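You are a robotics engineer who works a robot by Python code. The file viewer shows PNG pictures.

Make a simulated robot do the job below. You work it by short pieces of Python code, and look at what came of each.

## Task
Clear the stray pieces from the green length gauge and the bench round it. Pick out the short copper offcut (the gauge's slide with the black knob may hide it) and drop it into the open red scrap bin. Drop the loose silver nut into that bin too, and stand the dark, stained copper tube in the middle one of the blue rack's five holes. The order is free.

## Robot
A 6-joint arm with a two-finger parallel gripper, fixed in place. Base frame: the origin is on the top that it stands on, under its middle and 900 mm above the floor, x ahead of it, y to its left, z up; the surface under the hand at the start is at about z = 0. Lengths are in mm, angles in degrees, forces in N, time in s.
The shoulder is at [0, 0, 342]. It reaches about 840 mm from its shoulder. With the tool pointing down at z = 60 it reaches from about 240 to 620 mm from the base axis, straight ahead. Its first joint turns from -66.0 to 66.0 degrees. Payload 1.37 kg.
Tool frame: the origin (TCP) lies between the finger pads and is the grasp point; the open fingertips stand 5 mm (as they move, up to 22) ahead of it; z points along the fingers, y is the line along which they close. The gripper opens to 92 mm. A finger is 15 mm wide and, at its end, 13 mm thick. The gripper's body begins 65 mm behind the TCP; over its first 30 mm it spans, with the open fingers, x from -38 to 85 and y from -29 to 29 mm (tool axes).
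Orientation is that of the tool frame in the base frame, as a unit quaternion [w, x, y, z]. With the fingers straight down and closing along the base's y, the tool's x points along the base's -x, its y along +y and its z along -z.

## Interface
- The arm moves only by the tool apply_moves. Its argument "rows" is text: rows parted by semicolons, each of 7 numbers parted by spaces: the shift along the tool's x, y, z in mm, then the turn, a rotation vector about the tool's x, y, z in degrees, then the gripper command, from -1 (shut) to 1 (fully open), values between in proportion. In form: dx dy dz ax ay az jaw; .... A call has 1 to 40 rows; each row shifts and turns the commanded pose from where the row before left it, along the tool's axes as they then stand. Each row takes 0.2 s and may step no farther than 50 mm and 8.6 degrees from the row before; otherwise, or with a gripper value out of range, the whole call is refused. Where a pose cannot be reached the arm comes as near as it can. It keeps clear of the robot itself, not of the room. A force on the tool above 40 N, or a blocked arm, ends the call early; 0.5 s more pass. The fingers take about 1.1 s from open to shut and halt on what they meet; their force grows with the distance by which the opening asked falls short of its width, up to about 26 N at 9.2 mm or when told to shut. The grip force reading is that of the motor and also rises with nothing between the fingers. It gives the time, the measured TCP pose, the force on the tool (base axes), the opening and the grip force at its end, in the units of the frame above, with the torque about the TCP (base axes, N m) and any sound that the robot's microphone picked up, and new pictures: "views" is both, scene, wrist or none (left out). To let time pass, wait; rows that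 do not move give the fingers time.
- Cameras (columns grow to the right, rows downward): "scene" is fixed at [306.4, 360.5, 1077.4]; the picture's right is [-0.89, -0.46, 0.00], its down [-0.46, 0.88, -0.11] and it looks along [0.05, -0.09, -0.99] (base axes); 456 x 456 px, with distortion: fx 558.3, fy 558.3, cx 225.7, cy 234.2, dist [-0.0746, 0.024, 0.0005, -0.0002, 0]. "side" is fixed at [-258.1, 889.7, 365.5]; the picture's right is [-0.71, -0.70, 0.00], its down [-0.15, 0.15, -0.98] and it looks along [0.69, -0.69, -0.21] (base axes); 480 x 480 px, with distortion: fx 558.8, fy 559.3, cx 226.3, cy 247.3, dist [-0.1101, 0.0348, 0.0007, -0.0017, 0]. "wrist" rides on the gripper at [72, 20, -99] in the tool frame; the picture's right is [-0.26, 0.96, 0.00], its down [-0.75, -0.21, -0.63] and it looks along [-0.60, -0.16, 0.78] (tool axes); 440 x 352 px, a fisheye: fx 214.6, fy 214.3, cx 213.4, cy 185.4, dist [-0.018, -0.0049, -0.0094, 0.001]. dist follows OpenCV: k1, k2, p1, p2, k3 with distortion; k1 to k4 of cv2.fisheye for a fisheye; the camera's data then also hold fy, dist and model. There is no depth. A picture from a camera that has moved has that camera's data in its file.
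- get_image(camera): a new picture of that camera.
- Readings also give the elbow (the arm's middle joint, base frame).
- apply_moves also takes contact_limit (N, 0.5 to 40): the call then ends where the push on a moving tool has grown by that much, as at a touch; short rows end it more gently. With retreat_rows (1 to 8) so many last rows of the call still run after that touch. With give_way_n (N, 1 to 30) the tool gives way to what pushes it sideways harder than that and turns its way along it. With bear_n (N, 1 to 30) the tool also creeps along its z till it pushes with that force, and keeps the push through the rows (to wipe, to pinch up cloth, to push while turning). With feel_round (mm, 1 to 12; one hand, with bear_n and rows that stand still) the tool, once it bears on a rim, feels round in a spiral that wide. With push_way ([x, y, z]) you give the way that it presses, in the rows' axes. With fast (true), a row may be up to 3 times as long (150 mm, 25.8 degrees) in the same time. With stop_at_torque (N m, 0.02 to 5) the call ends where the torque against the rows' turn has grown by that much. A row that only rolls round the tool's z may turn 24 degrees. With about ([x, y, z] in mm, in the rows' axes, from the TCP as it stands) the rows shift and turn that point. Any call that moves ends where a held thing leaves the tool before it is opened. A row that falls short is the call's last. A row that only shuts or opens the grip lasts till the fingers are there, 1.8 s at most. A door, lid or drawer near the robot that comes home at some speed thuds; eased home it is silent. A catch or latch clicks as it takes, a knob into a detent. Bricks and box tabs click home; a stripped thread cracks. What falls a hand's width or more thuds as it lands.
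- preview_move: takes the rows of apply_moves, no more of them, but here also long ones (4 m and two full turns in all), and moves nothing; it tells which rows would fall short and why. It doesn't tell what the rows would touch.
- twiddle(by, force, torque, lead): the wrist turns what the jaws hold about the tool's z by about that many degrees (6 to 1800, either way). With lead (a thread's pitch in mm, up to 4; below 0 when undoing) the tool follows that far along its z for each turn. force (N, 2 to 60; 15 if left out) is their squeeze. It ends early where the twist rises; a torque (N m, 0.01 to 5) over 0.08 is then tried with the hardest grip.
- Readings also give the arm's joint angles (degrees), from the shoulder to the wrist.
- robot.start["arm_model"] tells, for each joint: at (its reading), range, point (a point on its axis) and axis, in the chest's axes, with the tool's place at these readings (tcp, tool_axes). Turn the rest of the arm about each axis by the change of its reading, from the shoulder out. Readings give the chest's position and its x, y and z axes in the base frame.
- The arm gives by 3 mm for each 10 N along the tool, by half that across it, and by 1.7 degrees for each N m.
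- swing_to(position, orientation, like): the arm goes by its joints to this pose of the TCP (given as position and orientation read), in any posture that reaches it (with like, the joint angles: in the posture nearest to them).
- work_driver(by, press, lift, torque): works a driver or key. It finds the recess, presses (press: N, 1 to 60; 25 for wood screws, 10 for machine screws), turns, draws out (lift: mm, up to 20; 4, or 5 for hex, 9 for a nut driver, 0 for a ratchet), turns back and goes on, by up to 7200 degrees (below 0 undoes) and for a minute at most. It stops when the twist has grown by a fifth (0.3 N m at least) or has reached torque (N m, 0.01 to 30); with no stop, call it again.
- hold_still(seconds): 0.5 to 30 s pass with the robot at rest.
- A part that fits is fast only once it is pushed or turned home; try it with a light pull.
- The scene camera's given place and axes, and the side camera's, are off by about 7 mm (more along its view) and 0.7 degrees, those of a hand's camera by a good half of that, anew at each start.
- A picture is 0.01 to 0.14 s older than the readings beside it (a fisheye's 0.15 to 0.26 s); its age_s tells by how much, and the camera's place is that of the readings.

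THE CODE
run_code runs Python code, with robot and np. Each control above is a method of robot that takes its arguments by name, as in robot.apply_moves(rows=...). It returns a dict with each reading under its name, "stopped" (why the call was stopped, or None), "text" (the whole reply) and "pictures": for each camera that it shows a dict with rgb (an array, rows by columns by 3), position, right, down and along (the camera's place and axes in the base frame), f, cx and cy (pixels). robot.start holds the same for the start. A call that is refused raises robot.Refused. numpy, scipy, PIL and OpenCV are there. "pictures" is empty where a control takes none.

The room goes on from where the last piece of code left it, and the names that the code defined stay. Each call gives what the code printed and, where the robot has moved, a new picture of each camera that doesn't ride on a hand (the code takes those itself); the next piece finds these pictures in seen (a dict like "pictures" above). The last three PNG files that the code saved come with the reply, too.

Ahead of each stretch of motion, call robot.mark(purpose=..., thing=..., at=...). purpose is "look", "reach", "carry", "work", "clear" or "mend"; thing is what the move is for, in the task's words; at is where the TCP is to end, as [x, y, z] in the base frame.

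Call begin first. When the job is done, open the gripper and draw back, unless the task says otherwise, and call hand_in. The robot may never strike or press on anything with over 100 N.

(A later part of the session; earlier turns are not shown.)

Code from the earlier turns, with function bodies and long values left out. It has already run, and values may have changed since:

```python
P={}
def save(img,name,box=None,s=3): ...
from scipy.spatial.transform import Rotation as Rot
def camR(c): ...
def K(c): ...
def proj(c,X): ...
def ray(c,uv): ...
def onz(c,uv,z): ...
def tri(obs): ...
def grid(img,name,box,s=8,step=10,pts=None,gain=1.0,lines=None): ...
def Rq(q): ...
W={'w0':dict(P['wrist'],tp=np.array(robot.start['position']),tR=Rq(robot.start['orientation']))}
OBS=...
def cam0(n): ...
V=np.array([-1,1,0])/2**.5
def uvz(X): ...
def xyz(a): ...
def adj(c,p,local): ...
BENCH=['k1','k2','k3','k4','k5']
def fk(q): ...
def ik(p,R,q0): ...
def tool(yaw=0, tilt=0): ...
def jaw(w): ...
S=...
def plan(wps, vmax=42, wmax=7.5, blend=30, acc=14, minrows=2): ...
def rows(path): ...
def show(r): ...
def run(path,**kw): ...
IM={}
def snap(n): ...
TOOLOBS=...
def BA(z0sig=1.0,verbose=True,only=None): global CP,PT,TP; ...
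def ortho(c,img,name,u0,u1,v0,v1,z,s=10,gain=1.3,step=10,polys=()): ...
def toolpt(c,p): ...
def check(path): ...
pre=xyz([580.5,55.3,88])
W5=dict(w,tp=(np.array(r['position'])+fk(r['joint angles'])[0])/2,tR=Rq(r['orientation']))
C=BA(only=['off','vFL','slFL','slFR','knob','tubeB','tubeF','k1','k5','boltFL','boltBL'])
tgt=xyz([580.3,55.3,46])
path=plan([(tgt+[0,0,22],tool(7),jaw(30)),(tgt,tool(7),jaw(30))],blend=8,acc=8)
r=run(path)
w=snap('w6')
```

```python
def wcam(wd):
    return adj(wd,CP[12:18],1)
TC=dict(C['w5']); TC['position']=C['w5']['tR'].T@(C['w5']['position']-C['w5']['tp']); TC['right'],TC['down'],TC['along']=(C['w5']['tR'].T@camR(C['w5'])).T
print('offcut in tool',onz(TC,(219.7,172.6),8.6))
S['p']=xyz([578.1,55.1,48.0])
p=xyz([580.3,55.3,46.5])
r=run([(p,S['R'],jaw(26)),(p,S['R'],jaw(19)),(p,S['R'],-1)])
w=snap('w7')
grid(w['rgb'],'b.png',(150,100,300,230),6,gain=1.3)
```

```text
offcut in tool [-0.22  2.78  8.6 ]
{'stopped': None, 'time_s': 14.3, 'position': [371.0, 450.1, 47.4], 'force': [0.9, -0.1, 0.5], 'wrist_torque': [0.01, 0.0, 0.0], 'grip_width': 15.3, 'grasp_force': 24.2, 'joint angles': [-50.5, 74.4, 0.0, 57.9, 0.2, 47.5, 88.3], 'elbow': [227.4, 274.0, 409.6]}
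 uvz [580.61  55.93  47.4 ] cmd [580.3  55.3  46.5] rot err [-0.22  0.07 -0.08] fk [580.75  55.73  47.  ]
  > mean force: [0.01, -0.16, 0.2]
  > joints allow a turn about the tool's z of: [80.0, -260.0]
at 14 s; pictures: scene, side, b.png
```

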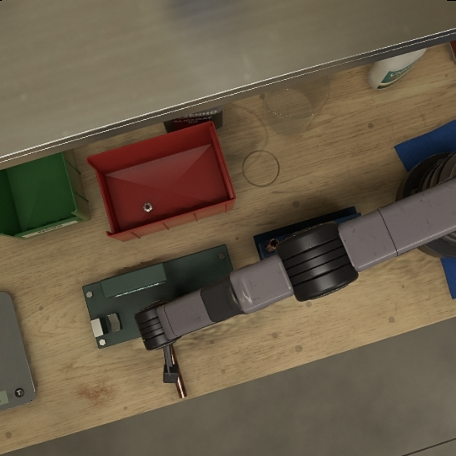

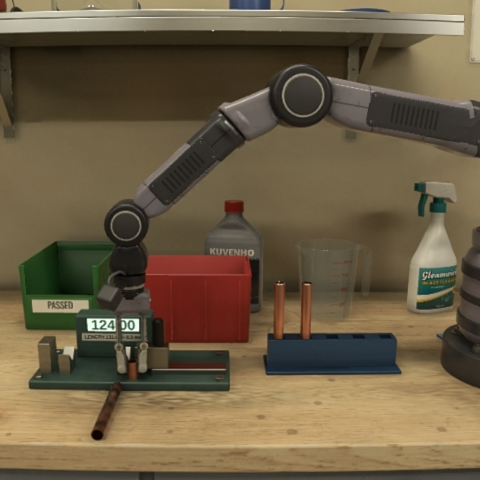

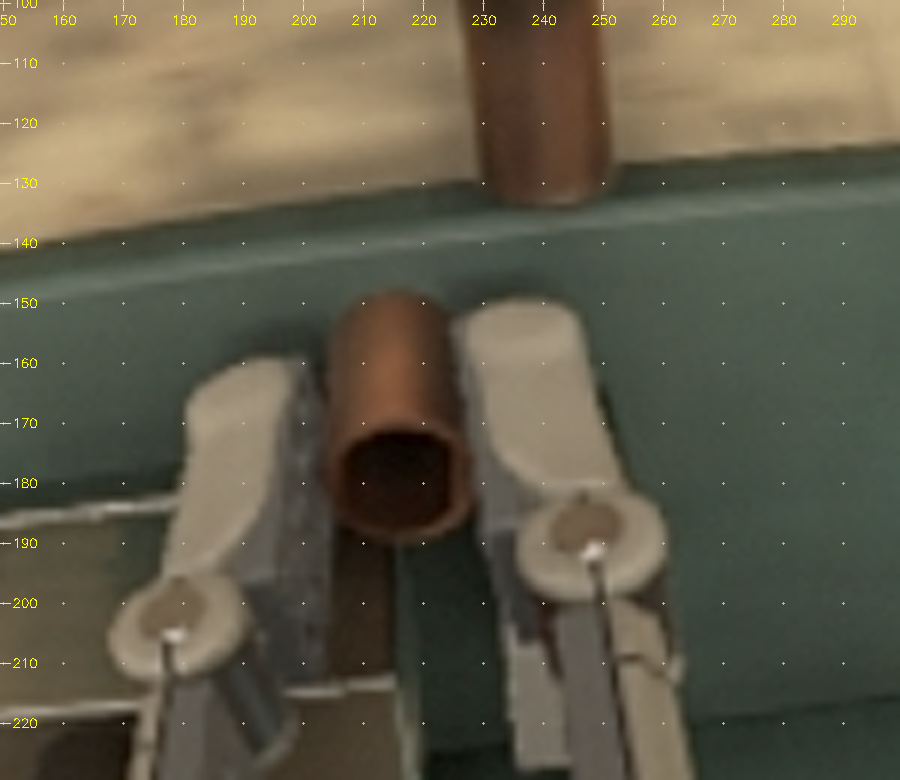

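```python
print('nut in bin',uvz(onz(C['scene'],(148,207.5),10)))
drop=xyz([545,-172,62])
path=plan([(xyz([580.3,56,135]),tool(7),-1),(xyz([576,-50,178]),tool(4),-1),(xyz([568,-168,176]),tool(0),-1),(drop,tool(0),-1)],blend=35)
check(path)
robot.mark(purpose='carry',thing='short copper offcut',at=drop.round(1).tolist())
r=run(path)
w=snap('w8')
grid(w['rgb'],'a.png',(0,0,440,352),2,step=40,gain=1.3)
```

```text
nut in bin [ 564.06 -165.84   10.  ]
[580.3   55.36  54.66] [-51.  73.   0.  58.   0.  48.  89.] 0.0 elb [351.  33. 414.] wr [580.  55. 249.] cam [591. 129. 154.] 0
[580.3   55.54  76.43] [-51.  71.   0.  60.   0.  50.  89.] 0.0 elb [347.  33. 430.] wr [580.  56. 270.] cam [591. 129. 175.] 0
[580.26  54.74 111.75] [-50.  67.   0.  61.   0.  52.  88.] 0.0 elb [340.  32. 454.] wr [580.  55. 306.] cam [591. 129. 211.] 0
[579.33  32.   144.01] [-48.  63.   0.  63.   0.  54.  87.] 0.0 elb [333.  18. 477.] wr [579.  32. 338.] cam [591. 106. 243.] 0
[577.8   -5.52 159.96] [-45.  61.   0.  64.   0.  55.  84.] 0.0 elb [329.  -3. 488.] wr [578.  -6. 354.] cam [591.  68. 259.] 0
[576.09 -44.04 173.17] [-41.  60.   0.  63.   0.  57.  82.] 0.0 elb [324. -25. 496.] wr [576. -44. 367.] cam [591.  29. 272.] 0
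[573.66 -84.47 177.41] [-37.  60.   0.  63.   0.  58.  79.] 0.0 elb [322. -48. 496.] wr [574. -84. 371.] cam [590. -12. 276.] 0
[ 570.9  -125.19  176.73] [-33.  61.   0.  61.   0.  59.  76.] 0.0 elb [320. -70. 490.] wr [ 571. -125.  371.] cam [589. -53. 276.] 0
[ 566.09 -162.16  164.52] [-29.  62.   0.  59.   0.  59.  74.] 0.0 elb [320. -92. 479.] wr [ 566. -162.  359.] cam [586. -90. 264.] 0
[ 557.91 -169.75  125.99] [-28.  65.   0.  61.   0.  53.  73.] 0.0 elb [324. -99. 463.] wr [ 558. -170.  320.] cam [578. -98. 225.] 0
[ 550.92 -170.97   91.33] [-28.  68.   0.  63.   0.  49.  73.] 0.0 elb [ 329. -102.  447.] wr [ 551. -171.  285.] cam [571. -99. 190.] 0
[ 546.61 -171.72   70.  ] [-28.  70.   0.  64.  -0.  47.  73.] 0.0 elb [ 332. -104.  436.] wr [ 547. -172.  264.] cam [ 567. -100.  169.] 0
[ 545. -172.   62.] [-28.  71.   0.  64.  -0.  46.  73.] 0.0 elb [ 333. -105.  431.] wr [ 545. -172.  256.] cam [ 565. -100.  161.] 0
{'stopped': None, 'time_s': 17.2, 'position': [506.7, 264.7, 62.4], 'force': [0.4, 0.6, -0.8], 'wrist_torque': [0.0, 0.0, -0.01], 'grip_width': 15.3, 'grasp_force': 26.1, 'joint angles': [-27.7, 70.8, 0.0, 63.4, -0.2, 45.9, 72.9], 'elbow': [311.2, 162.3, 429.7]}
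 uvz [ 545.46 -171.12   62.4 ] cmd [ 545. -172.   62.] rot err [ 0.11 -0.04 -0.08] fk [ 545.9  -170.99   61.57]
  > joints allow a turn about the tool's z of: [100.0, -240.0]
at 17 s; pictures: scene, side, a.png
```

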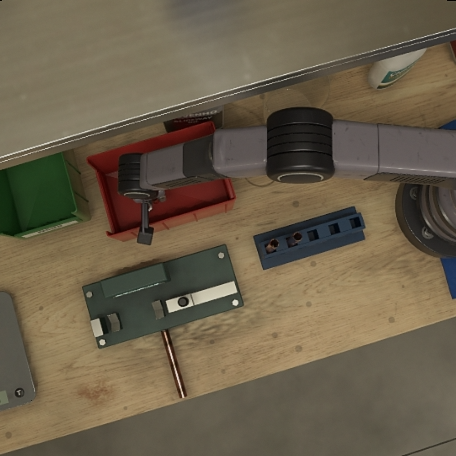

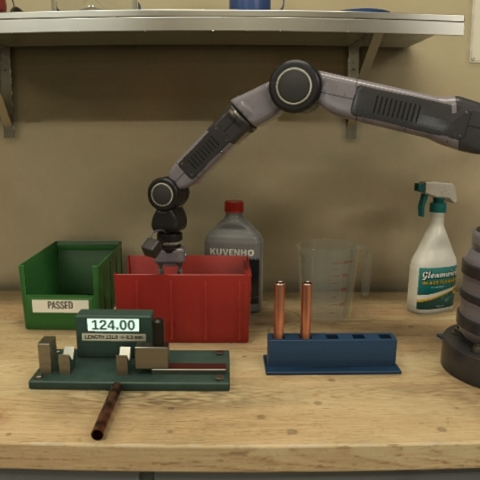

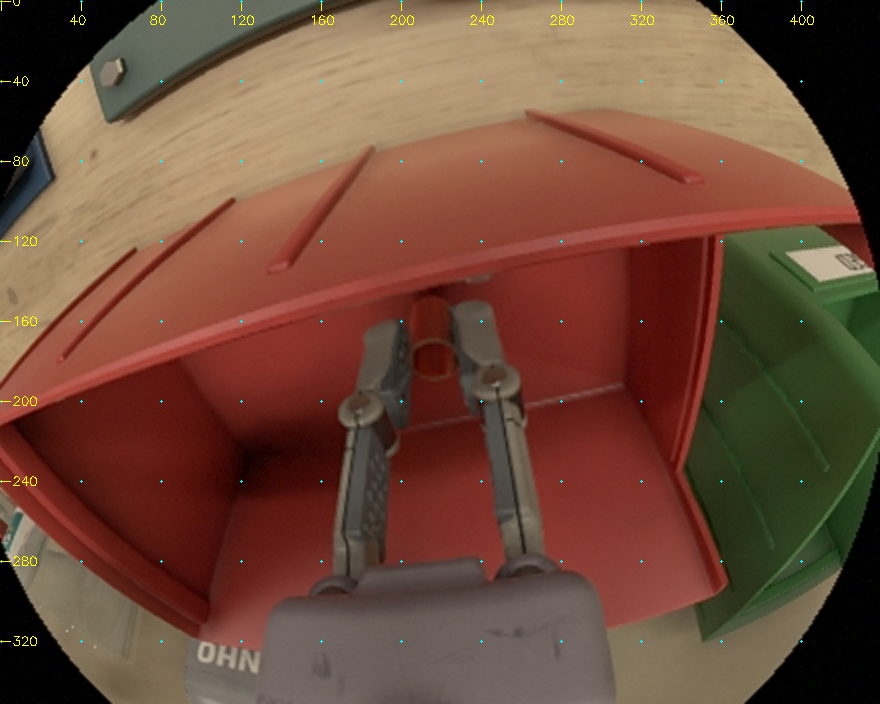

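```python
for k,uv in {'h3':(312.5,234.8),'h4':(333.7,228.5),'h5':(354.8,222.3),'k3':(312.8,263.3),'rackFR':(364.7,239)}.items(): OBS[k]['scene']=uv
C=BA(only=['h3','h4','h5','t1','t2','k3','k2'])
GZ=20.0
for t in (40,45):
    Rp=tool(0,t); pp=xyz([600,146,7.7])-Rp[:,2]*GZ
    q,e=ik(pp,Rp,[-45,70,0,60,40,60,60]); print('pick',t,q,e,uvz(fk(q)[2][[3,4,5]]))
    for phi in (58,62,66,70):
        qq=q
        for s in np.linspace(0,1,12):
            Rf=tool((phi-90)*s,t-90*s); g=xyz([600,146,120])*(1-s)+s*np.r_[PT['h3'][:2],115]
            qq,e=ik(g-Rf[:,2]*GZ,Rf,qq)
        q2,e2=ik(np.r_[PT['h3'][:2],59]-Rf[:,2]*GZ,Rf,qq)
        print(' place',phi,qq.round(1),q2.round(1),round(e,2),uvz(fk(q2)[2][[3,5]]).round(0).tolist())
        path=[(xyz([570,-100,170]),tool(0,0),0),(pp+[0,0,60],Rp,0),(pp,Rp,0),(pp+[0,0,130],Rp,0),(xyz([420,80,190]),tool((phi-90)/2,t-45),0),(np.r_[PT['h3'][:2],125]-Rf[:,2]*GZ,Rf,0),(np.r_[PT['h3'][:2],59]-Rf[:,2]*GZ,Rf,0)]
        print('   ',robot.preview_move(rows=rows(path))['text'])
grid(IM['w2','side']['rgb'],'a.png',(130,190,250,320),7,gain=1.8)
grid(P['scene']['rgb'],'b.png',(270,200,420,350),7,gain=1.5)
```

```text
cost 37.88036686588649 
 [[ 0.67  1.92 -9.15  0.18  0.12 -0.55]
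 [ 0.42 -1.55 11.02  0.27 -0.18 -0.14]
 [-1.83 -1.64 -1.24 -0.06  0.1  -0.03]] z0 -0.1041233371857555 
 sd [[2.96 3.06 2.72 0.17 0.16 0.15]
 [2.22 2.35 2.1  0.16 0.15 0.1 ]
 [0.44 0.94 1.21 0.12 0.14 0.12]] pins [  7.95  56.31 -37.28  30.79 -21.81  26.27 -20.45  24.86 -20.27] 
 [[-0.36  0.26 -0.2  -0.26  0.06  0.06]
 [-0.15  0.03 -0.8  -0.04 -0.   -0.02]
 [ 0.26 -0.63  0.26  0.04 -0.09 -0.01]
 [ 0.24  0.3   0.65  0.09 -0.   -0.01]]
t1 [272.22 242.35 136.15] uv [363.85 -21.12] sd [0.8 0.8 1.1] {'scene': [0.1, 0.2], 'side': [-0.0, 0.1], 'w0': [-0.1, 0.1], 'w1': [-0.3, -0.2], 'w5': [0.6, 0.5]}
t2 [242.19 213.07 136.47] uv [321.92 -20.59] sd [0.9 0.9 1.1] {'scene': [0.0, -0.1], 'side': [-0.0, 0.0], 'w0': [0.1, -0.1], 'w1': [0.1, 0.1], 'w5': [-0.2, -0.1]}
h3 [211.89 183.46  49.27] uv [279.55 -20.11] sd [1.  1.  1.2] {'side': [-0.0, 0.0], 'w0': [0.3, 0.0], 'scene': [0.2, -0.1]}
h4 [182.17 154.15  49.27] uv [237.81 -19.82] sd [1.  1.1 1.2] {'side': [-0.1, 0.0], 'w0': [0.1, 0.0], 'scene': [0.2, -0.1]}
h5 [152.52 124.7   49.25] uv [196.02 -19.67] sd [1.1 1.1 1.2] {'side': [-0.1, -0.0], 'w0': [0.1, -0.2], 'scene': [0.0, -0.1]}
k2 [266.05 135.71  -0.09] uv [284.09 -92.16] sd [1.1 1.1 1. ] {'scene': [0.2, 0.1], 'w0': [-0.0, 0.0], 'w1': [0.4, 0.1]}
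k3 [181.69 224.86  -0.1 ] uv [287.47  30.53] sd [1. 1. 1.] {'side': [-0.0, -0.1], 'w0': [-0.1, -0.1], 'w1': [0.1, -0.2], 'scene': [-0.0, -0.0]}
pick 40 [-45.86  88.22   0.    39.91  47.13  61.28  63.75] 4.999128564688483e-13 [[359.7    4.8  321.53]
 [449.38   6.19 289.91]
 [599.92   8.47 171.65]]
 place 58 [-63.1  54.3   0.  116.3 -35.7  57.4 172.9] [-63.1  63.2   0.  112.5 -37.8  53.3 176.6] 0.0 [[318.0, 103.0, 475.0], [366.0, 119.0, 197.0]]
    would fall short: row 7 (row 7: joint 1, 6 at its end (1 is at the shoulder); short by 45.0 mm and 1.0 degrees; another posture of the arm reaches the last pose)
 place 62 [-64.4  54.    0.  118.  -38.7  56.1 173.5] [-64.4  63.    0.  114.2 -41.1  52.1 177.6] 0.0 [[315.0, 110.0, 476.0], [357.0, 125.0, 197.0]]
    would fall short: row 6, 7 (row 6: joint 1 at its end (1 is at the shoulder); short by 29.0 mm and 8.0 degrees; no clear posture reaches the last pose from here; it does with the tool turned by [-3.0, 9.0, -11.0] degrees about the base axes)
 place 66 [-65.7  53.7   0.  119.8 -41.8  54.8 174.3] [-65.7  62.8   0.  115.9 -44.6  50.9 178.9] 0.0 [[312.0, 117.0, 477.0], [346.0, 130.0, 197.0]]
    would fall short: row 6, 7 (row 6: joint 1 at its end (1 is at the shoulder); short by 54.0 mm and 16.0 degrees; no clear posture reaches the last pose from here; it does with the tool turned by [-3.0, 9.0, -11.0] degrees about the base axes)
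 place 70 [-66.9  53.4   0.  121.6 -45.2  53.5 175.3] [-66.9  62.7   0.  117.7 -48.4  49.7 180.4] 0.0 [[309.0, 123.0, 478.0], [336.0, 134.0, 197.0]]
    would fall short: row 6, 7 (row 6: joint 1 at its end (1 is at the shoulder); short by 73.0 mm and 20.0 degrees; no clear posture reaches the last pose from here; it does with the tool turned by [-4.0, 9.0, -11.0] degrees about the base axes)
pick 45 [-44.55  90.5    0.    37.26  51.49  64.63  61.06] 3.828774898906262e-12 [[358.68  -3.44 307.3 ]
 [448.58  -4.11 276.29]
 [599.92  -5.3  159.04]]
 place 58 [-61.9  51.7   0.  119.1 -36.1  52.2 172.3] [-61.9  60.7   0.  115.7 -39.   47.7 176.9] 0.0 [[314.0, 94.0, 489.0], [360.0, 108.0, 210.0]]
    would fall short: row 7 (row 7: joint 1, 6 at its end (1 is at the shoulder); short by 36.0 mm and 1.0 degrees; another posture of the arm reaches the last pose)
 place 62 [-63.1  51.4   0.  120.7 -39.2  51.  172.9] [-63.1  60.6   0.  117.3 -42.5  46.6 177.9] 0.0 [[312.0, 101.0, 490.0], [351.0, 114.0, 210.0]]
    would fall short: row 7 (row 7: joint 1, 6 at its end (1 is at the shoulder); short by 45.0 mm and 1.0 degrees; another posture of the arm reaches the last pose)
 place 66 [-64.2  51.1   0.  122.3 -42.5  49.7 173.7] [-64.2  60.4   0.  118.9 -46.3  45.5 179.3] 0.0 [[309.0, 107.0, 491.0], [341.0, 118.0, 210.0]]
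    would fall short: row 6, 7 (row 6: joint 1 at its end (1 is at the shoulder); short by 10.0 mm and 3.0 degrees; no clear posture reaches the last pose from here; it does with the tool turned by [-4.0, 10.0, -11.0] degrees about the base axes)
 place 70 [-65.4  50.8   0.  124.  -46.   48.5 174.7] [-65.4  60.3   0.  120.6 -50.3  44.5 180.9] 0.0 [[307.0, 113.0, 492.0], [331.0, 122.0, 210.0]]
    would fall short: row 6, 7 (row 6: joint 1 at its end (1 is at the shoulder); short by 35.0 mm and 10.0 degrees; no clear posture reaches the last pose from here; it does with the tool turned by [-4.0, 10.0, -11.0] degrees about the base axes)
at 17 s; pictures: scene, side, a.png, b.png
```

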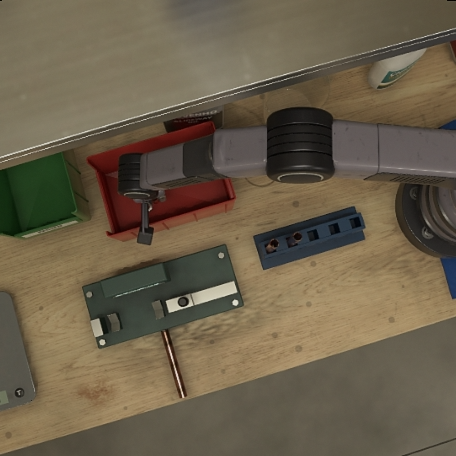

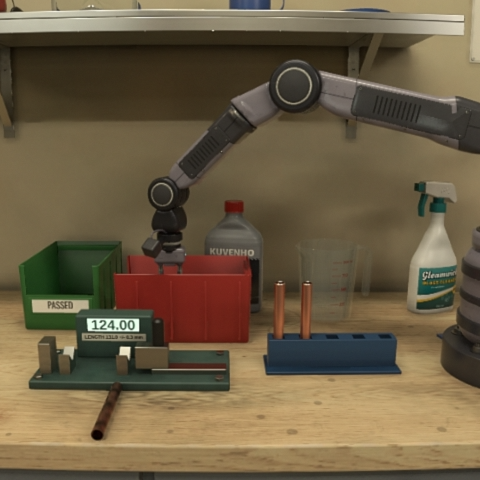

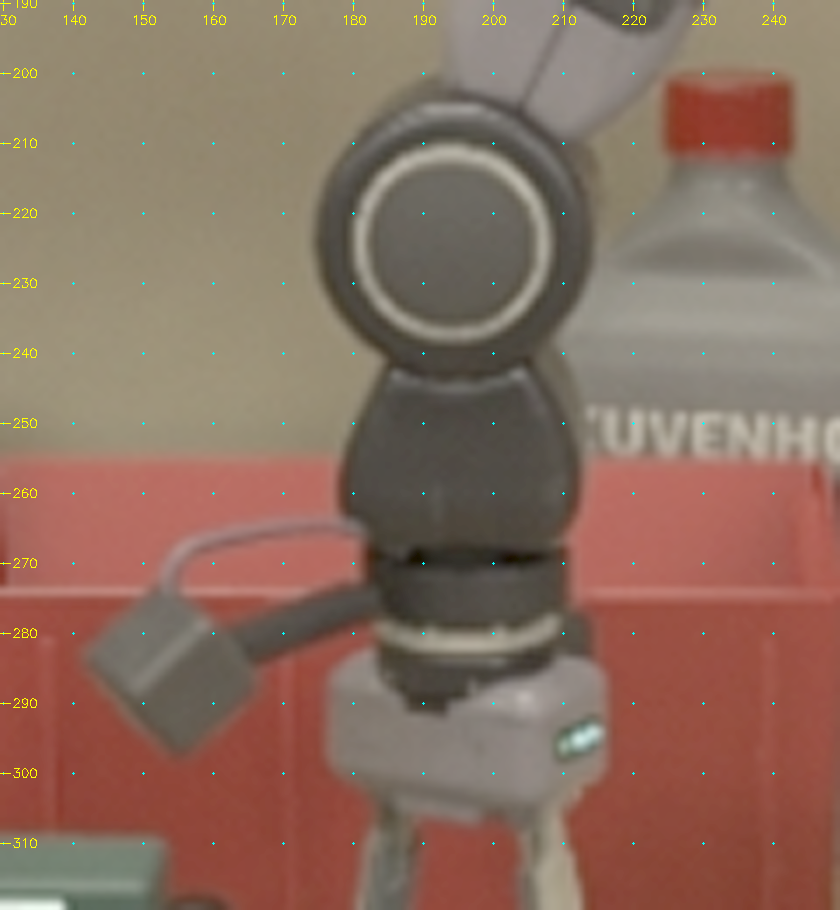

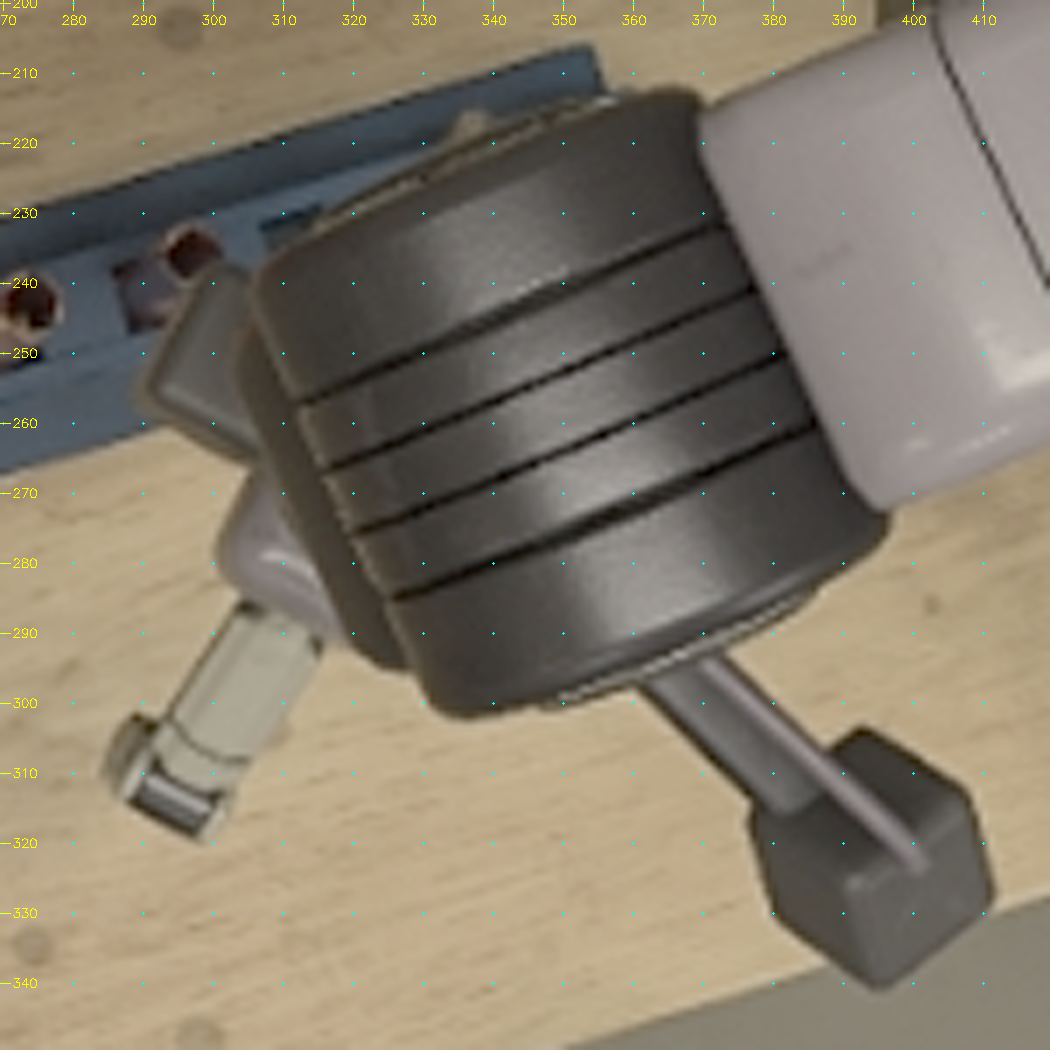

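```python
t=45;phi=62;VG=144.
Rp=tool(0,t); pp=xyz([600,VG,7.7])-Rp[:,2]*GZ
Rf=tool(phi-90,t-90)
LB=200-VG
def tubeends(p,R,lb=None):
    a=Rp.T@V; g=np.array([0,0,GZ]); return p+R@(g+a*LB),p+R@(g-a*(131-LB))
qa,e=ik(pp+[0,0,90],Rp,[-45,80,0,40,50,65,60]);print(qa,e)
pf=np.r_[PT['h3'][:2],49.3+LB+25]-Rf[:,2]*GZ
qb,e=ik(pf,Rf,[-63,50,0,120,140,-50,-7]);print(qb,e)
path=[(xyz([560,-165,170]),tool(0,0),0),(pp+[0,0,60],Rp,0),(pp,Rp,0),(pp+[0,0,90],Rp,0)]
for s in np.linspace(0,1,25)[1:]:
    q=qa+(qb-qa)*s; p,R,pts=fk(q); a,b=tubeends(p,R); path.append((p,Rot.from_matrix(R).as_matrix(),0))
    print(q.round(0),uvz(p).round(0),uvz(a).round(0),uvz(b).round(0),'cam',uvz(p+R@[72,20,-99]).round(0))
path.append((pf-[0,0,68],Rf,0))
print(robot.preview_move(rows=rows(path)))
```

```text
[-44.36  76.73   0.    50.12  51.09  65.32  61.73] 9.541102862651935e-12
[-63.05  48.86   0.   121.31 141.75 -52.43  -8.6 ] 1.5593260553254898e-10
[-45.  76.   0.  53.  55.  60.  59.] [608. 139. 113.] [612. 209. 100.] [606.  78.  98.] cam [620. 118. 235.]
[-46.  74.   0.  56.  59.  56.  56.] [615. 146. 114.] [623. 216. 101.] [611.  85.  99.] cam [620. 125. 236.]
[-47.  73.   0.  59.  62.  51.  53.] [622. 151. 114.] [634. 220. 101.] [615.  90.  99.] cam [620. 130. 236.]
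[-47.  72.   0.  62.  66.  46.  50.] [627. 154. 114.] [643. 222. 100.] [618.  93. 100.] cam [619. 136. 236.]
[-48.  71.   0.  65.  70.  41.  47.] [631. 154. 113.] [651. 221.  98.] [619.  94. 100.] cam [618. 140. 235.]
[-49.  70.   0.  68.  74.  36.  44.] [633. 153. 111.] [657. 219.  95.] [618.  94. 100.] cam [616. 144. 234.]
[-50.  69.   0.  71.  78.  31.  41.] [633. 150. 109.] [661. 214.  90.] [615.  91. 100.] cam [613. 147. 231.]
[-51.  67.   0.  74.  81.  26.  38.] [631. 146. 106.] [663. 206.  85.] [610.  87.  99.] cam [610. 149. 228.]
[-51.  66.   0.  77.  85.  21.  35.] [627. 139. 102.] [662. 197.  78.] [603.  82.  99.] cam [605. 150. 224.]
[-52.  65.   0.  80.  89.  16.  32.] [620. 132.  98.] [658. 186.  71.] [593.  75.  98.] cam [600. 151. 219.]
[-53.  64.   0.  83.  93.  11.  29.] [611. 123.  94.] [651. 173.  63.] [581.  68.  98.] cam [593. 151. 214.]
[-54.  63.   0.  86.  96.   6.  27.] [599. 113.  90.] [640. 159.  55.] [567.  60.  99.] cam [585. 149. 208.]
[-54.  62.   0.  89. 100.   2.  24.] [584. 102.  87.] [626. 144.  47.] [551.  51. 100.] cam [576. 147. 202.]
[-55.  60.   0.  92. 104.  -3.  21.] [567.  91.  84.] [609. 128.  40.] [532.  42. 102.] cam [565. 145. 196.]
[-56.  59.   0.  95. 108.  -8.  18.] [547.  79.  82.] [588. 111.  33.] [511.  33. 105.] cam [552. 141. 189.]
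[-57.  58.   0.  98. 112. -13.  15.] [525.  67.  81.] [564.  94.  28.] [489.  24. 110.] cam [538. 137. 183.]
[-58.  57.   0. 101. 115. -18.  12.] [500.  55.  82.] [537.  77.  24.] [465.  16. 116.] cam [522. 132. 177.]
[-58.  56.   0. 104. 119. -23.   9.] [473.  44.  84.] [506.  60.  23.] [440.   8. 123.] cam [504. 126. 172.]
[-59.  55.   0. 106. 123. -28.   6.] [445.  33.  89.] [473.  44.  24.] [414.   1. 133.] cam [484. 121. 167.]
[-60.  54.   0. 109. 127. -33.   3.] [414.  23.  95.] [437.  28.  27.] [387.  -5. 144.] cam [462. 114. 163.]
[-61.  52.   0. 112. 130. -38.   0.] [383.  13. 104.] [399.  14.  34.] [360. -11. 157.] cam [439. 108. 161.]
[-61.  51.   0. 115. 134. -43.  -3.] [351.   5. 115.] [360.   1.  44.] [332. -15. 171.] cam [414. 102. 160.]
[-62.  50.   0. 118. 138. -48.  -6.] [319.  -2. 129.] [320. -11.  58.] [306. -18. 188.] cam [388.  96. 161.]
[-63.  49.   0. 121. 142. -52.  -9.] [286.  -8. 144.] [280. -20.  74.] [280. -20. 205.] cam [361.  90. 164.]
{'stopped': None, 'text': 'every row is in reach', 'every row is in reach': '', 'pictures': {}}
at 17 s; pictures: scene, side
```

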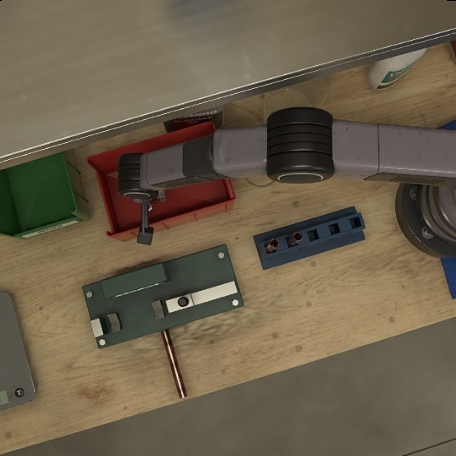

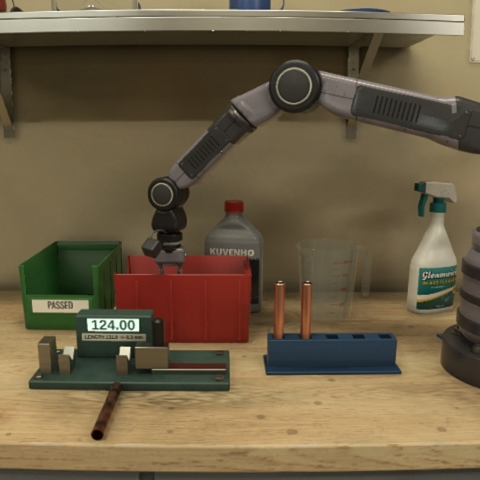

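```python
robot.mark(purpose='clear',thing='short copper offcut',at=S['p'].round(1).tolist())
r=run([(S['p'],S['R'],jaw(32))])
pre=pp+[0,0,32]
path=plan([(xyz([564,-166,168]),tool(0,0),jaw(32)),(xyz([580,-60,168]),tool(0,8),jaw(32)),(xyz([600,128,110]),tool(0,43),jaw(32)),(pre,Rp,jaw(32))],blend=35,acc=11)
check(path)
print(robot.preview_move(rows=rows(path))['text'])
robot.mark(purpose='reach',thing='dark, stained copper tube',at=pp.round(1).tolist())
r=run(path)
w=snap('w9'); W9=dict(w,tp=(np.array(r['position'])+fk(r['joint angles'])[0])/2,tR=Rq(r['orientation']))
grid(w['rgb'],'a.png',(0,0,440,352),3,step=20,gain=1.3)
grid(IM['w9','side']['rgb'],'c.png',(50,290,190,450),7,gain=1.4)
```

```text
{'stopped': None, 'time_s': 18.0, 'position': [506.9, 264.5, 62.3], 'force': [-0.4, 1.4, 0.2], 'wrist_torque': [0.0, -0.02, 0.01], 'grip_width': 31.6, 'grasp_force': 0.0, 'joint angles': [-27.7, 70.8, 0.0, 63.4, -0.2, 45.9, 72.8], 'elbow': [307.5, 161.0, 431.4]}
 uvz [ 545.46 -171.4    62.3 ] cmd [ 545. -172.   62.] rot err [ 0.06 -0.15 -0.08] fk [ 545.9  -170.99   61.57]
  > mean force: [0.17, -0.05, -0.14]
  > joints allow a turn about the tool's z of: [100.0, -240.0]
[ 546.09 -171.66   68.07] [-28.  70.   0.  64.  -0.  46.  73.] 0.0 elb [ 332. -104.  435.] wr [ 546. -172.  262.] cam [ 566. -100.  167.] 32
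[ 548.99 -170.74   84.25] [-28.  68.   0.  64.   0.  48.  73.] 0.0 elb [ 330. -103.  444.] wr [ 549. -171.  278.] cam [569. -99. 183.] 32
[ 553.7  -169.25  110.54] [-28.  66.   0.  63.   0.  51.  73.] 0.0 elb [ 326. -100.  458.] wr [ 554. -169.  305.] cam [574. -97. 210.] 32
[ 560.43 -165.56  146.68] [-29.  63.   0.  61.   0.  56.  73.] 0.0 elb [321. -95. 474.] wr [ 560. -166.  341.] cam [580. -94. 246.] 32
[ 568.44 -136.37  167.79] [-31.  62.   0.  60.   3.  59.  75.] 0.0 elb [321. -81. 484.] wr [ 568. -144.  362.] cam [588. -68. 270.] 32
[574.34 -97.53 168.  ] [-34.  62.   0.  60.   6.  59.  76.] 0.0 elb [324. -65. 484.] wr [ 574. -115.  361.] cam [594. -35. 273.] 32
[579.78 -58.77 165.16] [-36.  62.   0.  60.  10.  60.  76.] 0.0 elb [328. -51. 481.] wr [580. -89. 357.] cam [600.  -3. 274.] 32
[584.16 -20.87 155.93] [-38.  64.   0.  59.  18.  60.  74.] 0.0 elb [333. -41. 471.] wr [584. -72. 343.] cam [604.  22. 270.] 32
[588.14  16.48 144.4 ] [-40.  66.   0.  58.  26.  61.  71.] 0.0 elb [339. -33. 457.] wr [588. -57. 324.] cam [608.  46. 263.] 32
[592.11  53.83 132.88] [-41.  69.   0.  56.  34.  61.  68.] 0.0 elb [345. -24. 440.] wr [592. -41. 302.] cam [612.  68. 254.] 32
[596.08  91.18 121.36] [-43.  72.   0.  54.  42.  63.  65.] 0.0 elb [351. -14. 420.] wr [596. -23. 278.] cam [616.  91. 244.] 32
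[599.26 121.43 101.66] [-44.  77.   0.  50.  48.  64.  63.] 0.0 elb [357.  -5. 392.] wr [599.  -9. 246.] cam [619. 109. 223.] 32
[600.   129.11  76.47] [-44.  81.   0.  47.  51.  64.  61.] 0.0 elb [359.  -4. 365.] wr [600.  -6. 216.] cam [620. 112. 198.] 32
[600.   129.65  60.01] [-44.  84.   0.  44.  51.  64.  61.] 0.0 elb [360.  -4. 348.] wr [600.  -7. 198.] cam [620. 111. 181.] 32
[600.   129.86  53.84] [-44.  85.   0.  43.  52.  64.  60.] 0.0 elb [360.  -5. 342.] wr [600.  -7. 191.] cam [620. 111. 175.] 32
every row is in reach
{'stopped': None, 'time_s': 21.5, 'position': [330.6, 516.9, 56.9], 'force': [0.3, 0.1, 0.1], 'wrist_torque': [0.0, 0.01, 0.03], 'grip_width': 31.6, 'grasp_force': 0.1, 'joint angles': [-44.4, 84.7, 0.0, 43.8, 51.6, 64.3, 60.2], 'elbow': [257.7, 250.2, 342.6]}
 uvz [599.27 131.73  56.9 ] cmd [600.   129.86  53.84] rot err [ 0.09 -0.06 -0.16] fk [599.3  130.15  54.88]
  > joints allow a turn about the tool's z of: [110.0, -230.0]
at 21 s; pictures: scene, side, a.png, c.png
```

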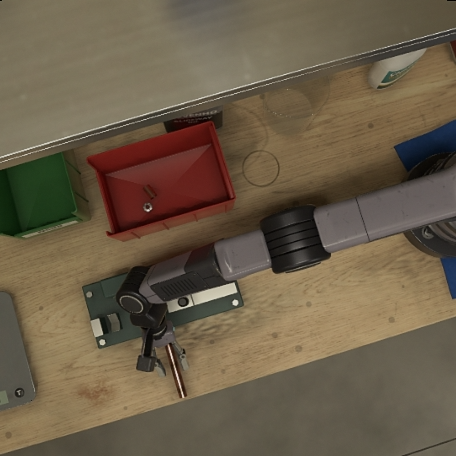

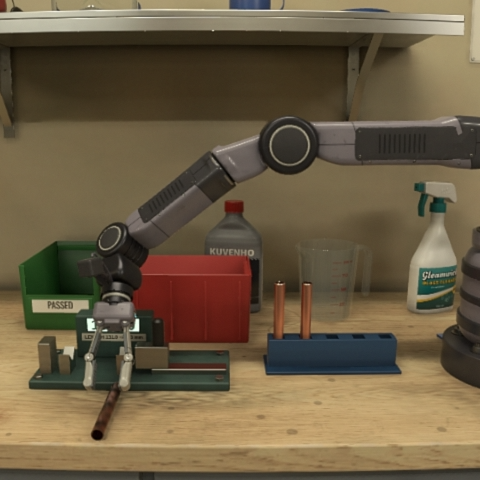

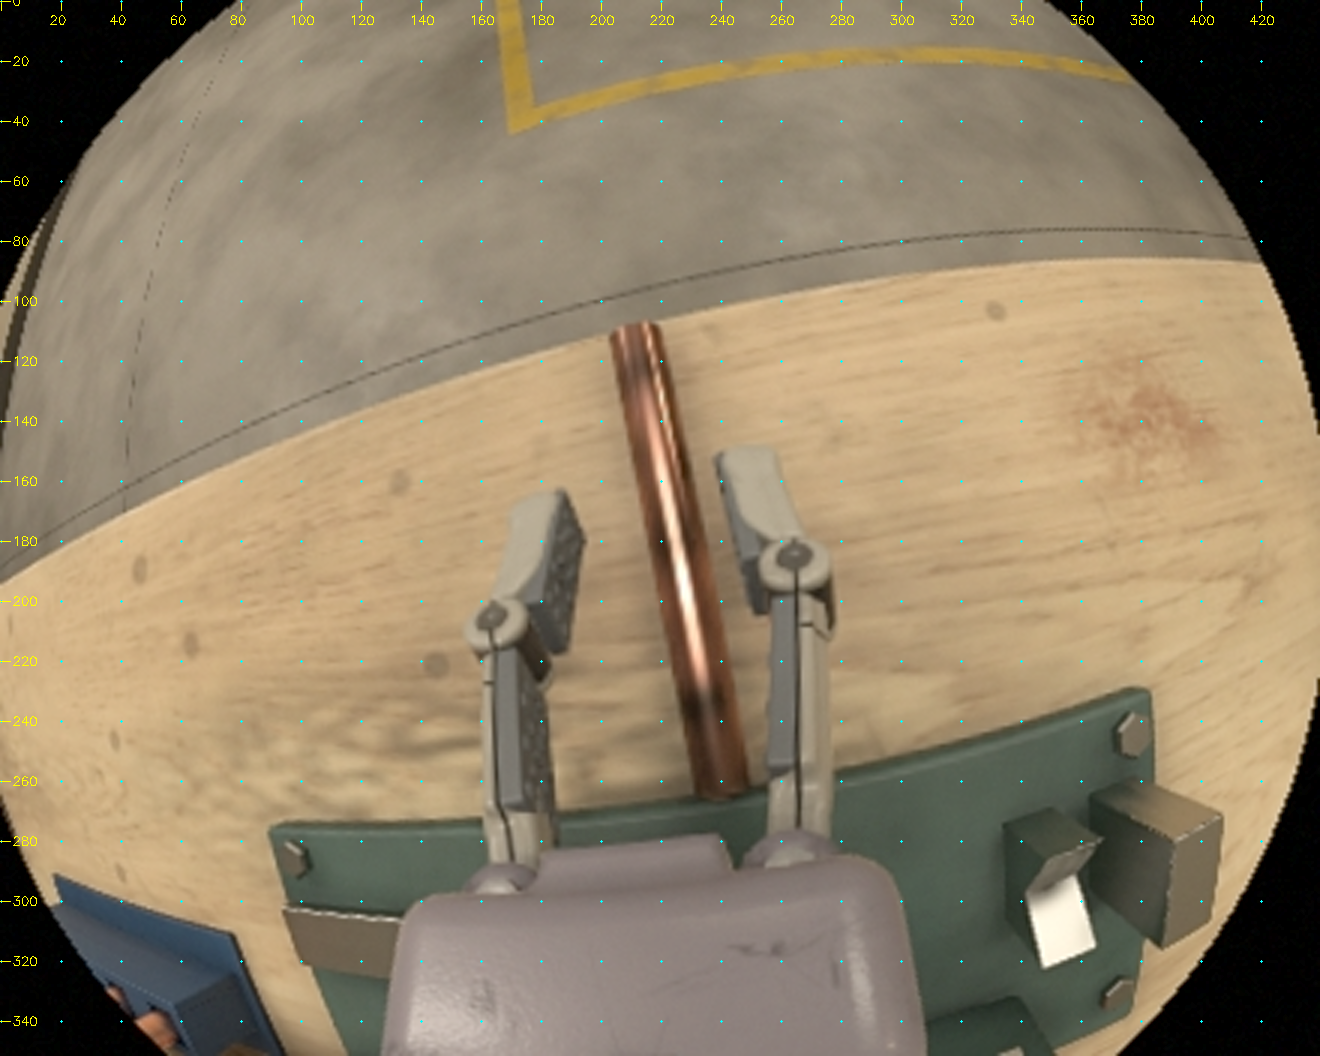

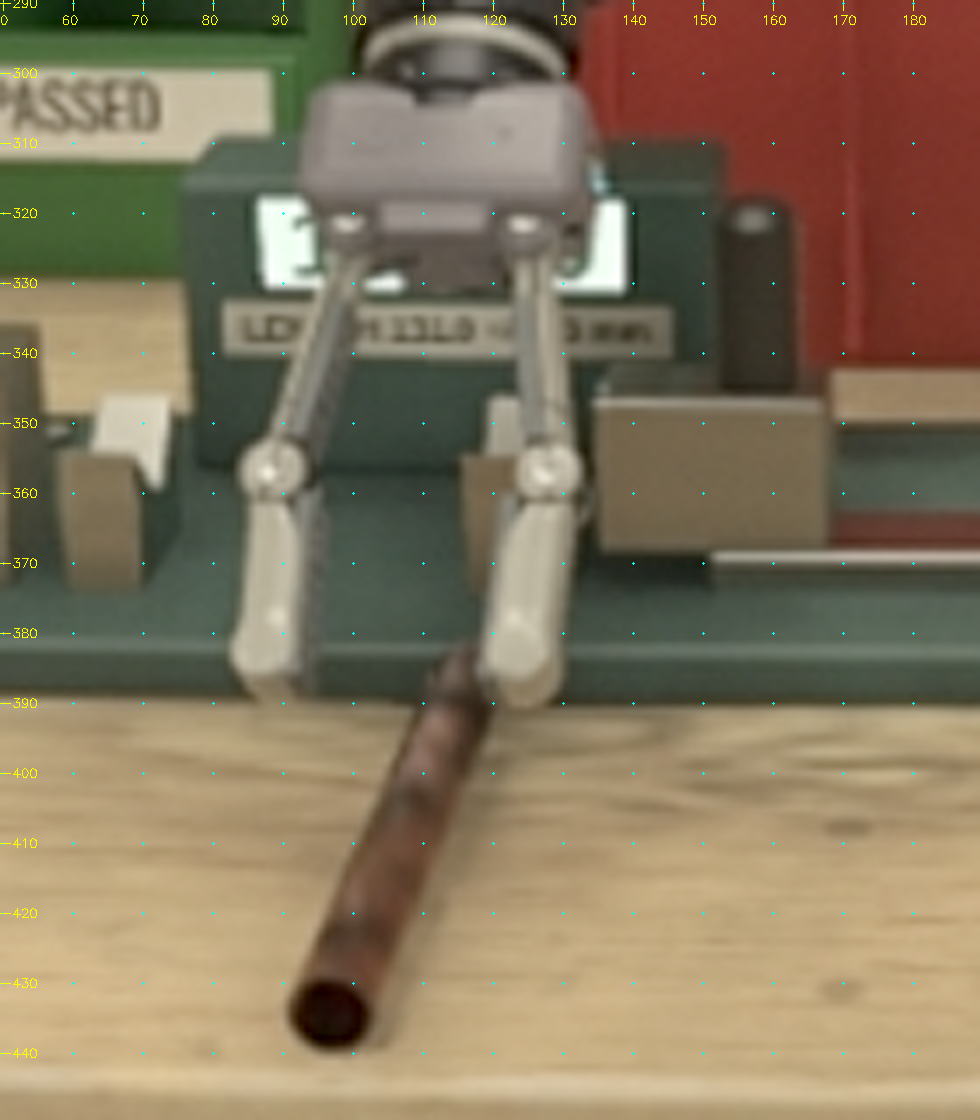

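```python
W['w9']=W9
for k,uv in {'boltFR':(97.3,286.5),'boltFL':(377.7,245),'boltBL':(372.3,331.3),'k1':(144.6,221.2),'k5':(133,160.3),'tubeF':(210.8,109.3),'rackFL':(78.3,311)}.items(): OBS[k]['w9']=uv
OBS['k6']={'scene':(125,407.6),'w9':(331.5,103)}; BENCH.append('k6')
TOOLOBS['w9']={1:{'w9':(264.2,185),'side':(88.4,356.7)},-1:{'w9':(163.5,205.3),'side':(128,357)}}
C=BA(only=['tubeB','tubeF','k1','k5','k6','boltFL','vFL','h3','t2'])
print(uvz(C['w9']['tp']), np.degrees(Rot.from_matrix(Rp.T@C['w9']['tR']).as_rotvec()))
ortho(C['w9'],w['rgb'],'b.png',560,640,55,215,7.7,s=7)
pts=[toolpt(C['w9'],[x,y,z]) for x in(-7.5,7.5) for y in (-15.8,15.8) for z in (20.5,)]
print([uvz(p) for p in pts])
grid(w['rgb'],'a.png',(150,130,290,230),8,gain=1.3,pts=proj(C['w9'],pts))
grid(IM['w9','side']['rgb'],'c.png',(70,340,150,400),12,gain=1.4,pts=proj(C['side'],pts))
```

```text
cost 40.76092018823883 
 [[ 0.5   1.67 -8.24  0.18  0.12 -0.62]
 [ 0.82 -1.71 12.27  0.25 -0.21 -0.16]
 [-1.84 -1.46 -0.7  -0.06  0.14 -0.04]] z0 -0.05147476043087574 
 sd [[2.92 2.99 2.27 0.17 0.16 0.13]
 [2.02 2.23 1.58 0.15 0.14 0.09]
 [0.37 0.79 0.81 0.12 0.13 0.11]] pins [  7.56  56.25 -36.97  30.76 -21.56  26.24 -20.22  24.83 -20.01  25.87 -20.66] 
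 [[-0.36  0.13 -0.26 -0.21  0.06  0.04]
 [-0.18  0.04 -0.64 -0.03 -0.   -0.04]
 [ 0.37 -0.59  0.38  0.05 -0.09 -0.01]
 [ 0.08  0.18  0.82  0.11  0.   -0.02]
 [ 0.08  0.22 -0.28 -0.06  0.    0.03]]
boltFL [466.75 547.58  17.58] uv [717.24  57.15] sd [1.4 1.2 1. ] {'scene': [0.3, -0.1], 'side': [0.0, -0.2], 'w0': [0.0, 0.4], 'w5': [1.1, 0.1], 'w9': [-0.7, -0.3]}
t2 [242.65 212.84 136.35] uv [322.08 -21.08] sd [0.8 0.8 0.9] {'scene': [0.0, -0.1], 'side': [-0.0, 0.0], 'w0': [0.1, -0.1], 'w1': [0.1, 0.2], 'w5': [-0.2, -0.1]}
h3 [212.39 183.2   49.28] uv [279.72 -20.64] sd [0.9 1.  1. ] {'side': [-0.0, 0.0], 'w0': [0.3, 0.1], 'scene': [0.2, -0.1]}
tubeF [282.64 566.01   8.65] uv [600.08 200.38] sd [0.8 0.8 0.9] {'scene': [0.4, 0.2], 'side': [-0.1, -0.1], 'w0': [0.0, -0.3], 'w9': [0.3, 0.4]}
tubeB [375.77 473.62   6.66] uv [600.61  69.19] sd [1.9 1.6 2.2] {'scene': [-0.4, -0.0], 'side': [0.2, -0.0], 'w0': [-0.0, -0.3]}
k1 [284.9  449.17  -0.05] uv [519.06 116.16] sd [0.7 0.7 0.8] {'scene': [-0.0, -0.4], 'side': [0.4, -0.0], 'w0': [0.6, 0.2], 'w5': [-0.2, -0.5], 'w9': [0.5, 0.0]}
k5 [239.42 488.7    0.01] uv [514.86 176.27] sd [0.7 0.7 0.8] {'scene': [-0.1, -0.3], 'side': [0.1, 0.1], 'w0': [-0.2, 0.3], 'w5': [-0.0, -0.7], 'w9': [-0.0, -0.1]}
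vFL [395.68 459.67  46.15] uv [604.82  45.25] sd [0.8 0.8 1. ] {'scene': [-0.3, -0.1], 'side': [0.2, 0.0], 'w1': [0.1, -0.2]}
k6 [370.22 638.38  -0.06] uv [713.19 189.62] sd [0.9 1.1 0.8] {'scene': [0.1, -0.1], 'w9': [0.1, -0.1]}
[598.74 130.94  55.09] [ 0.03 -0.03 -0.18]
[array([582.95, 140.08,  35.25]), array([614.55, 140.16,  35.31]), array([582.91, 150.69,  45.85]), array([614.51, 150.77,  45.91])]
at 21 s; pictures: b.png, a.png, c.png
```

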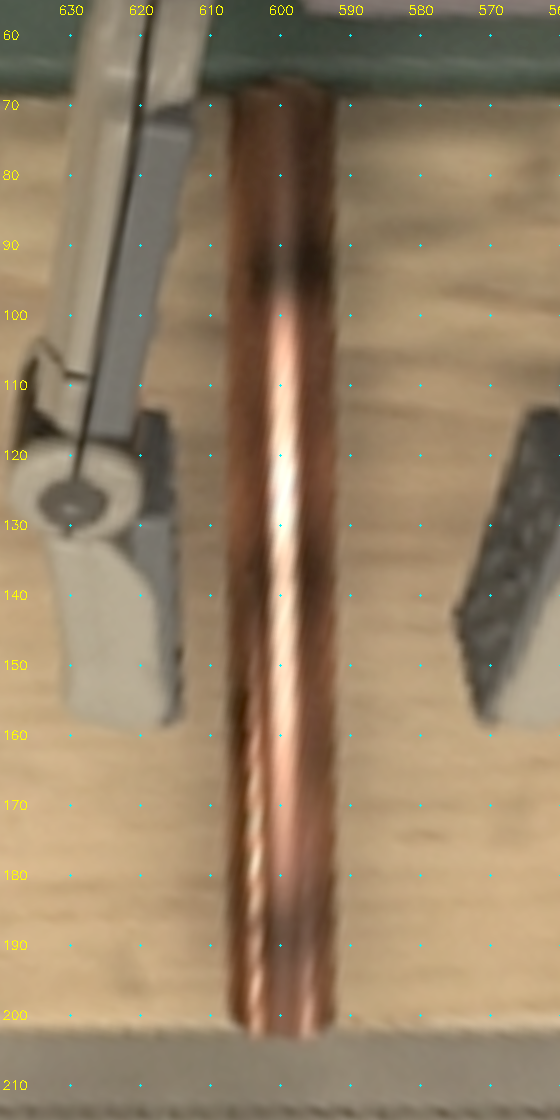

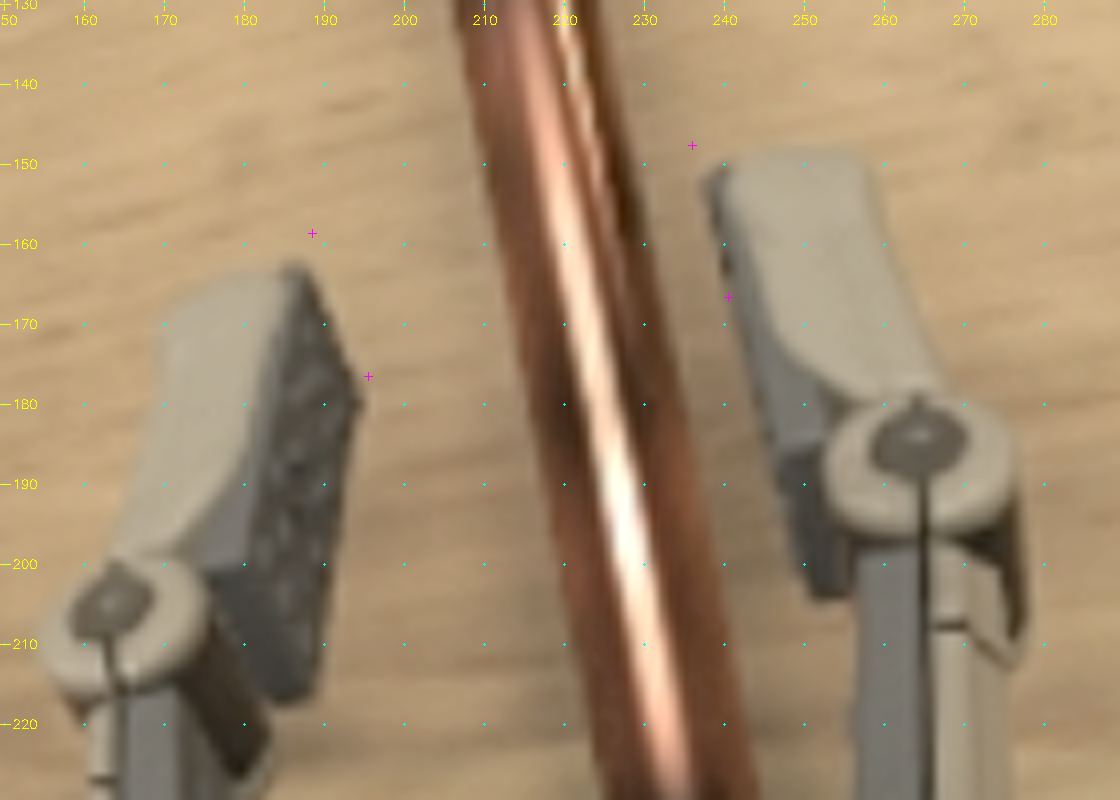

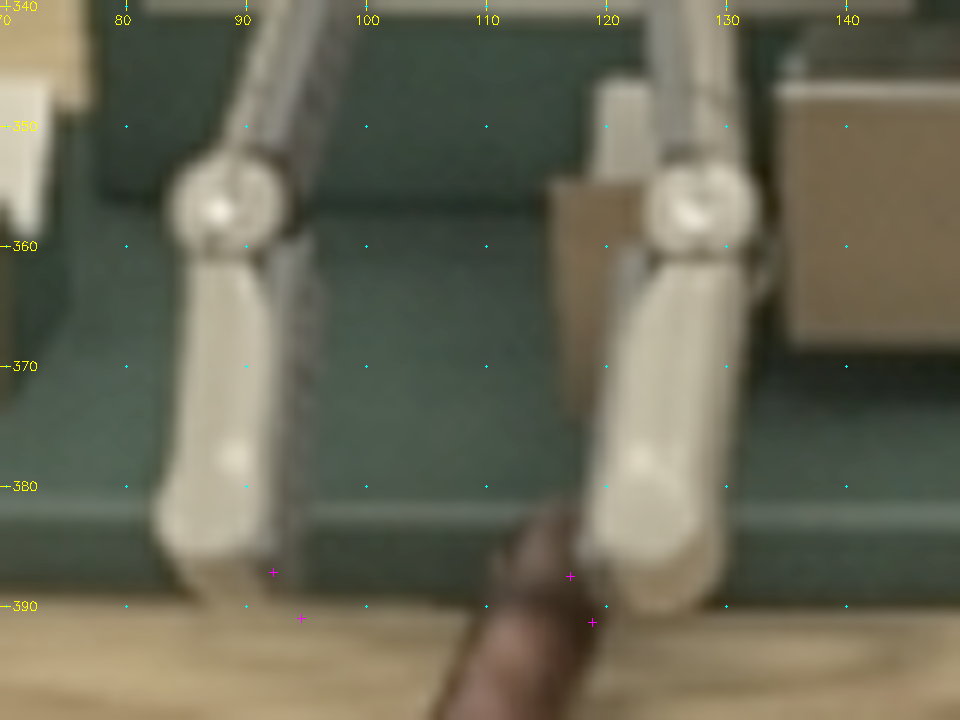

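```python
tgt=xyz([600.4,130,20.2])
path=plan([(tgt,Rp,jaw(28))],acc=6)
print(len(path))
r=run(path)
w=snap('w10'); W10=dict(w,tp=(np.array(r['position'])+fk(r['joint angles'])[0])/2,tR=Rq(r['orientation']))
grid(w['rgb'],'a.png',(120,60,320,290),4,step=20,gain=1.3)
grid(IM['w10','side']['rgb'],'c.png',(60,330,170,450),8,gain=1.4)
```

```text
5
{'stopped': None, 'time_s': 22.8, 'position': [330.3, 515.5, 20.8], 'force': [0.2, 0.3, 0.1], 'wrist_torque': [0.01, 0.0, 0.0], 'grip_width': 28.8, 'grasp_force': 0.1, 'joint angles': [-44.4, 90.7, 0.0, 37.1, 51.4, 64.7, 60.7], 'elbow': [255.3, 249.6, 304.9]}
 uvz [598.07 130.96  20.8 ] cmd [600.4 130.   20.2] rot err [ 0.11 -0.1  -0.2 ] fk [599.65 130.22  20.27]
  > joints allow a turn about the tool's z of: [110.0, -230.0]
at 23 s; pictures: scene, side, a.png, c.png
```

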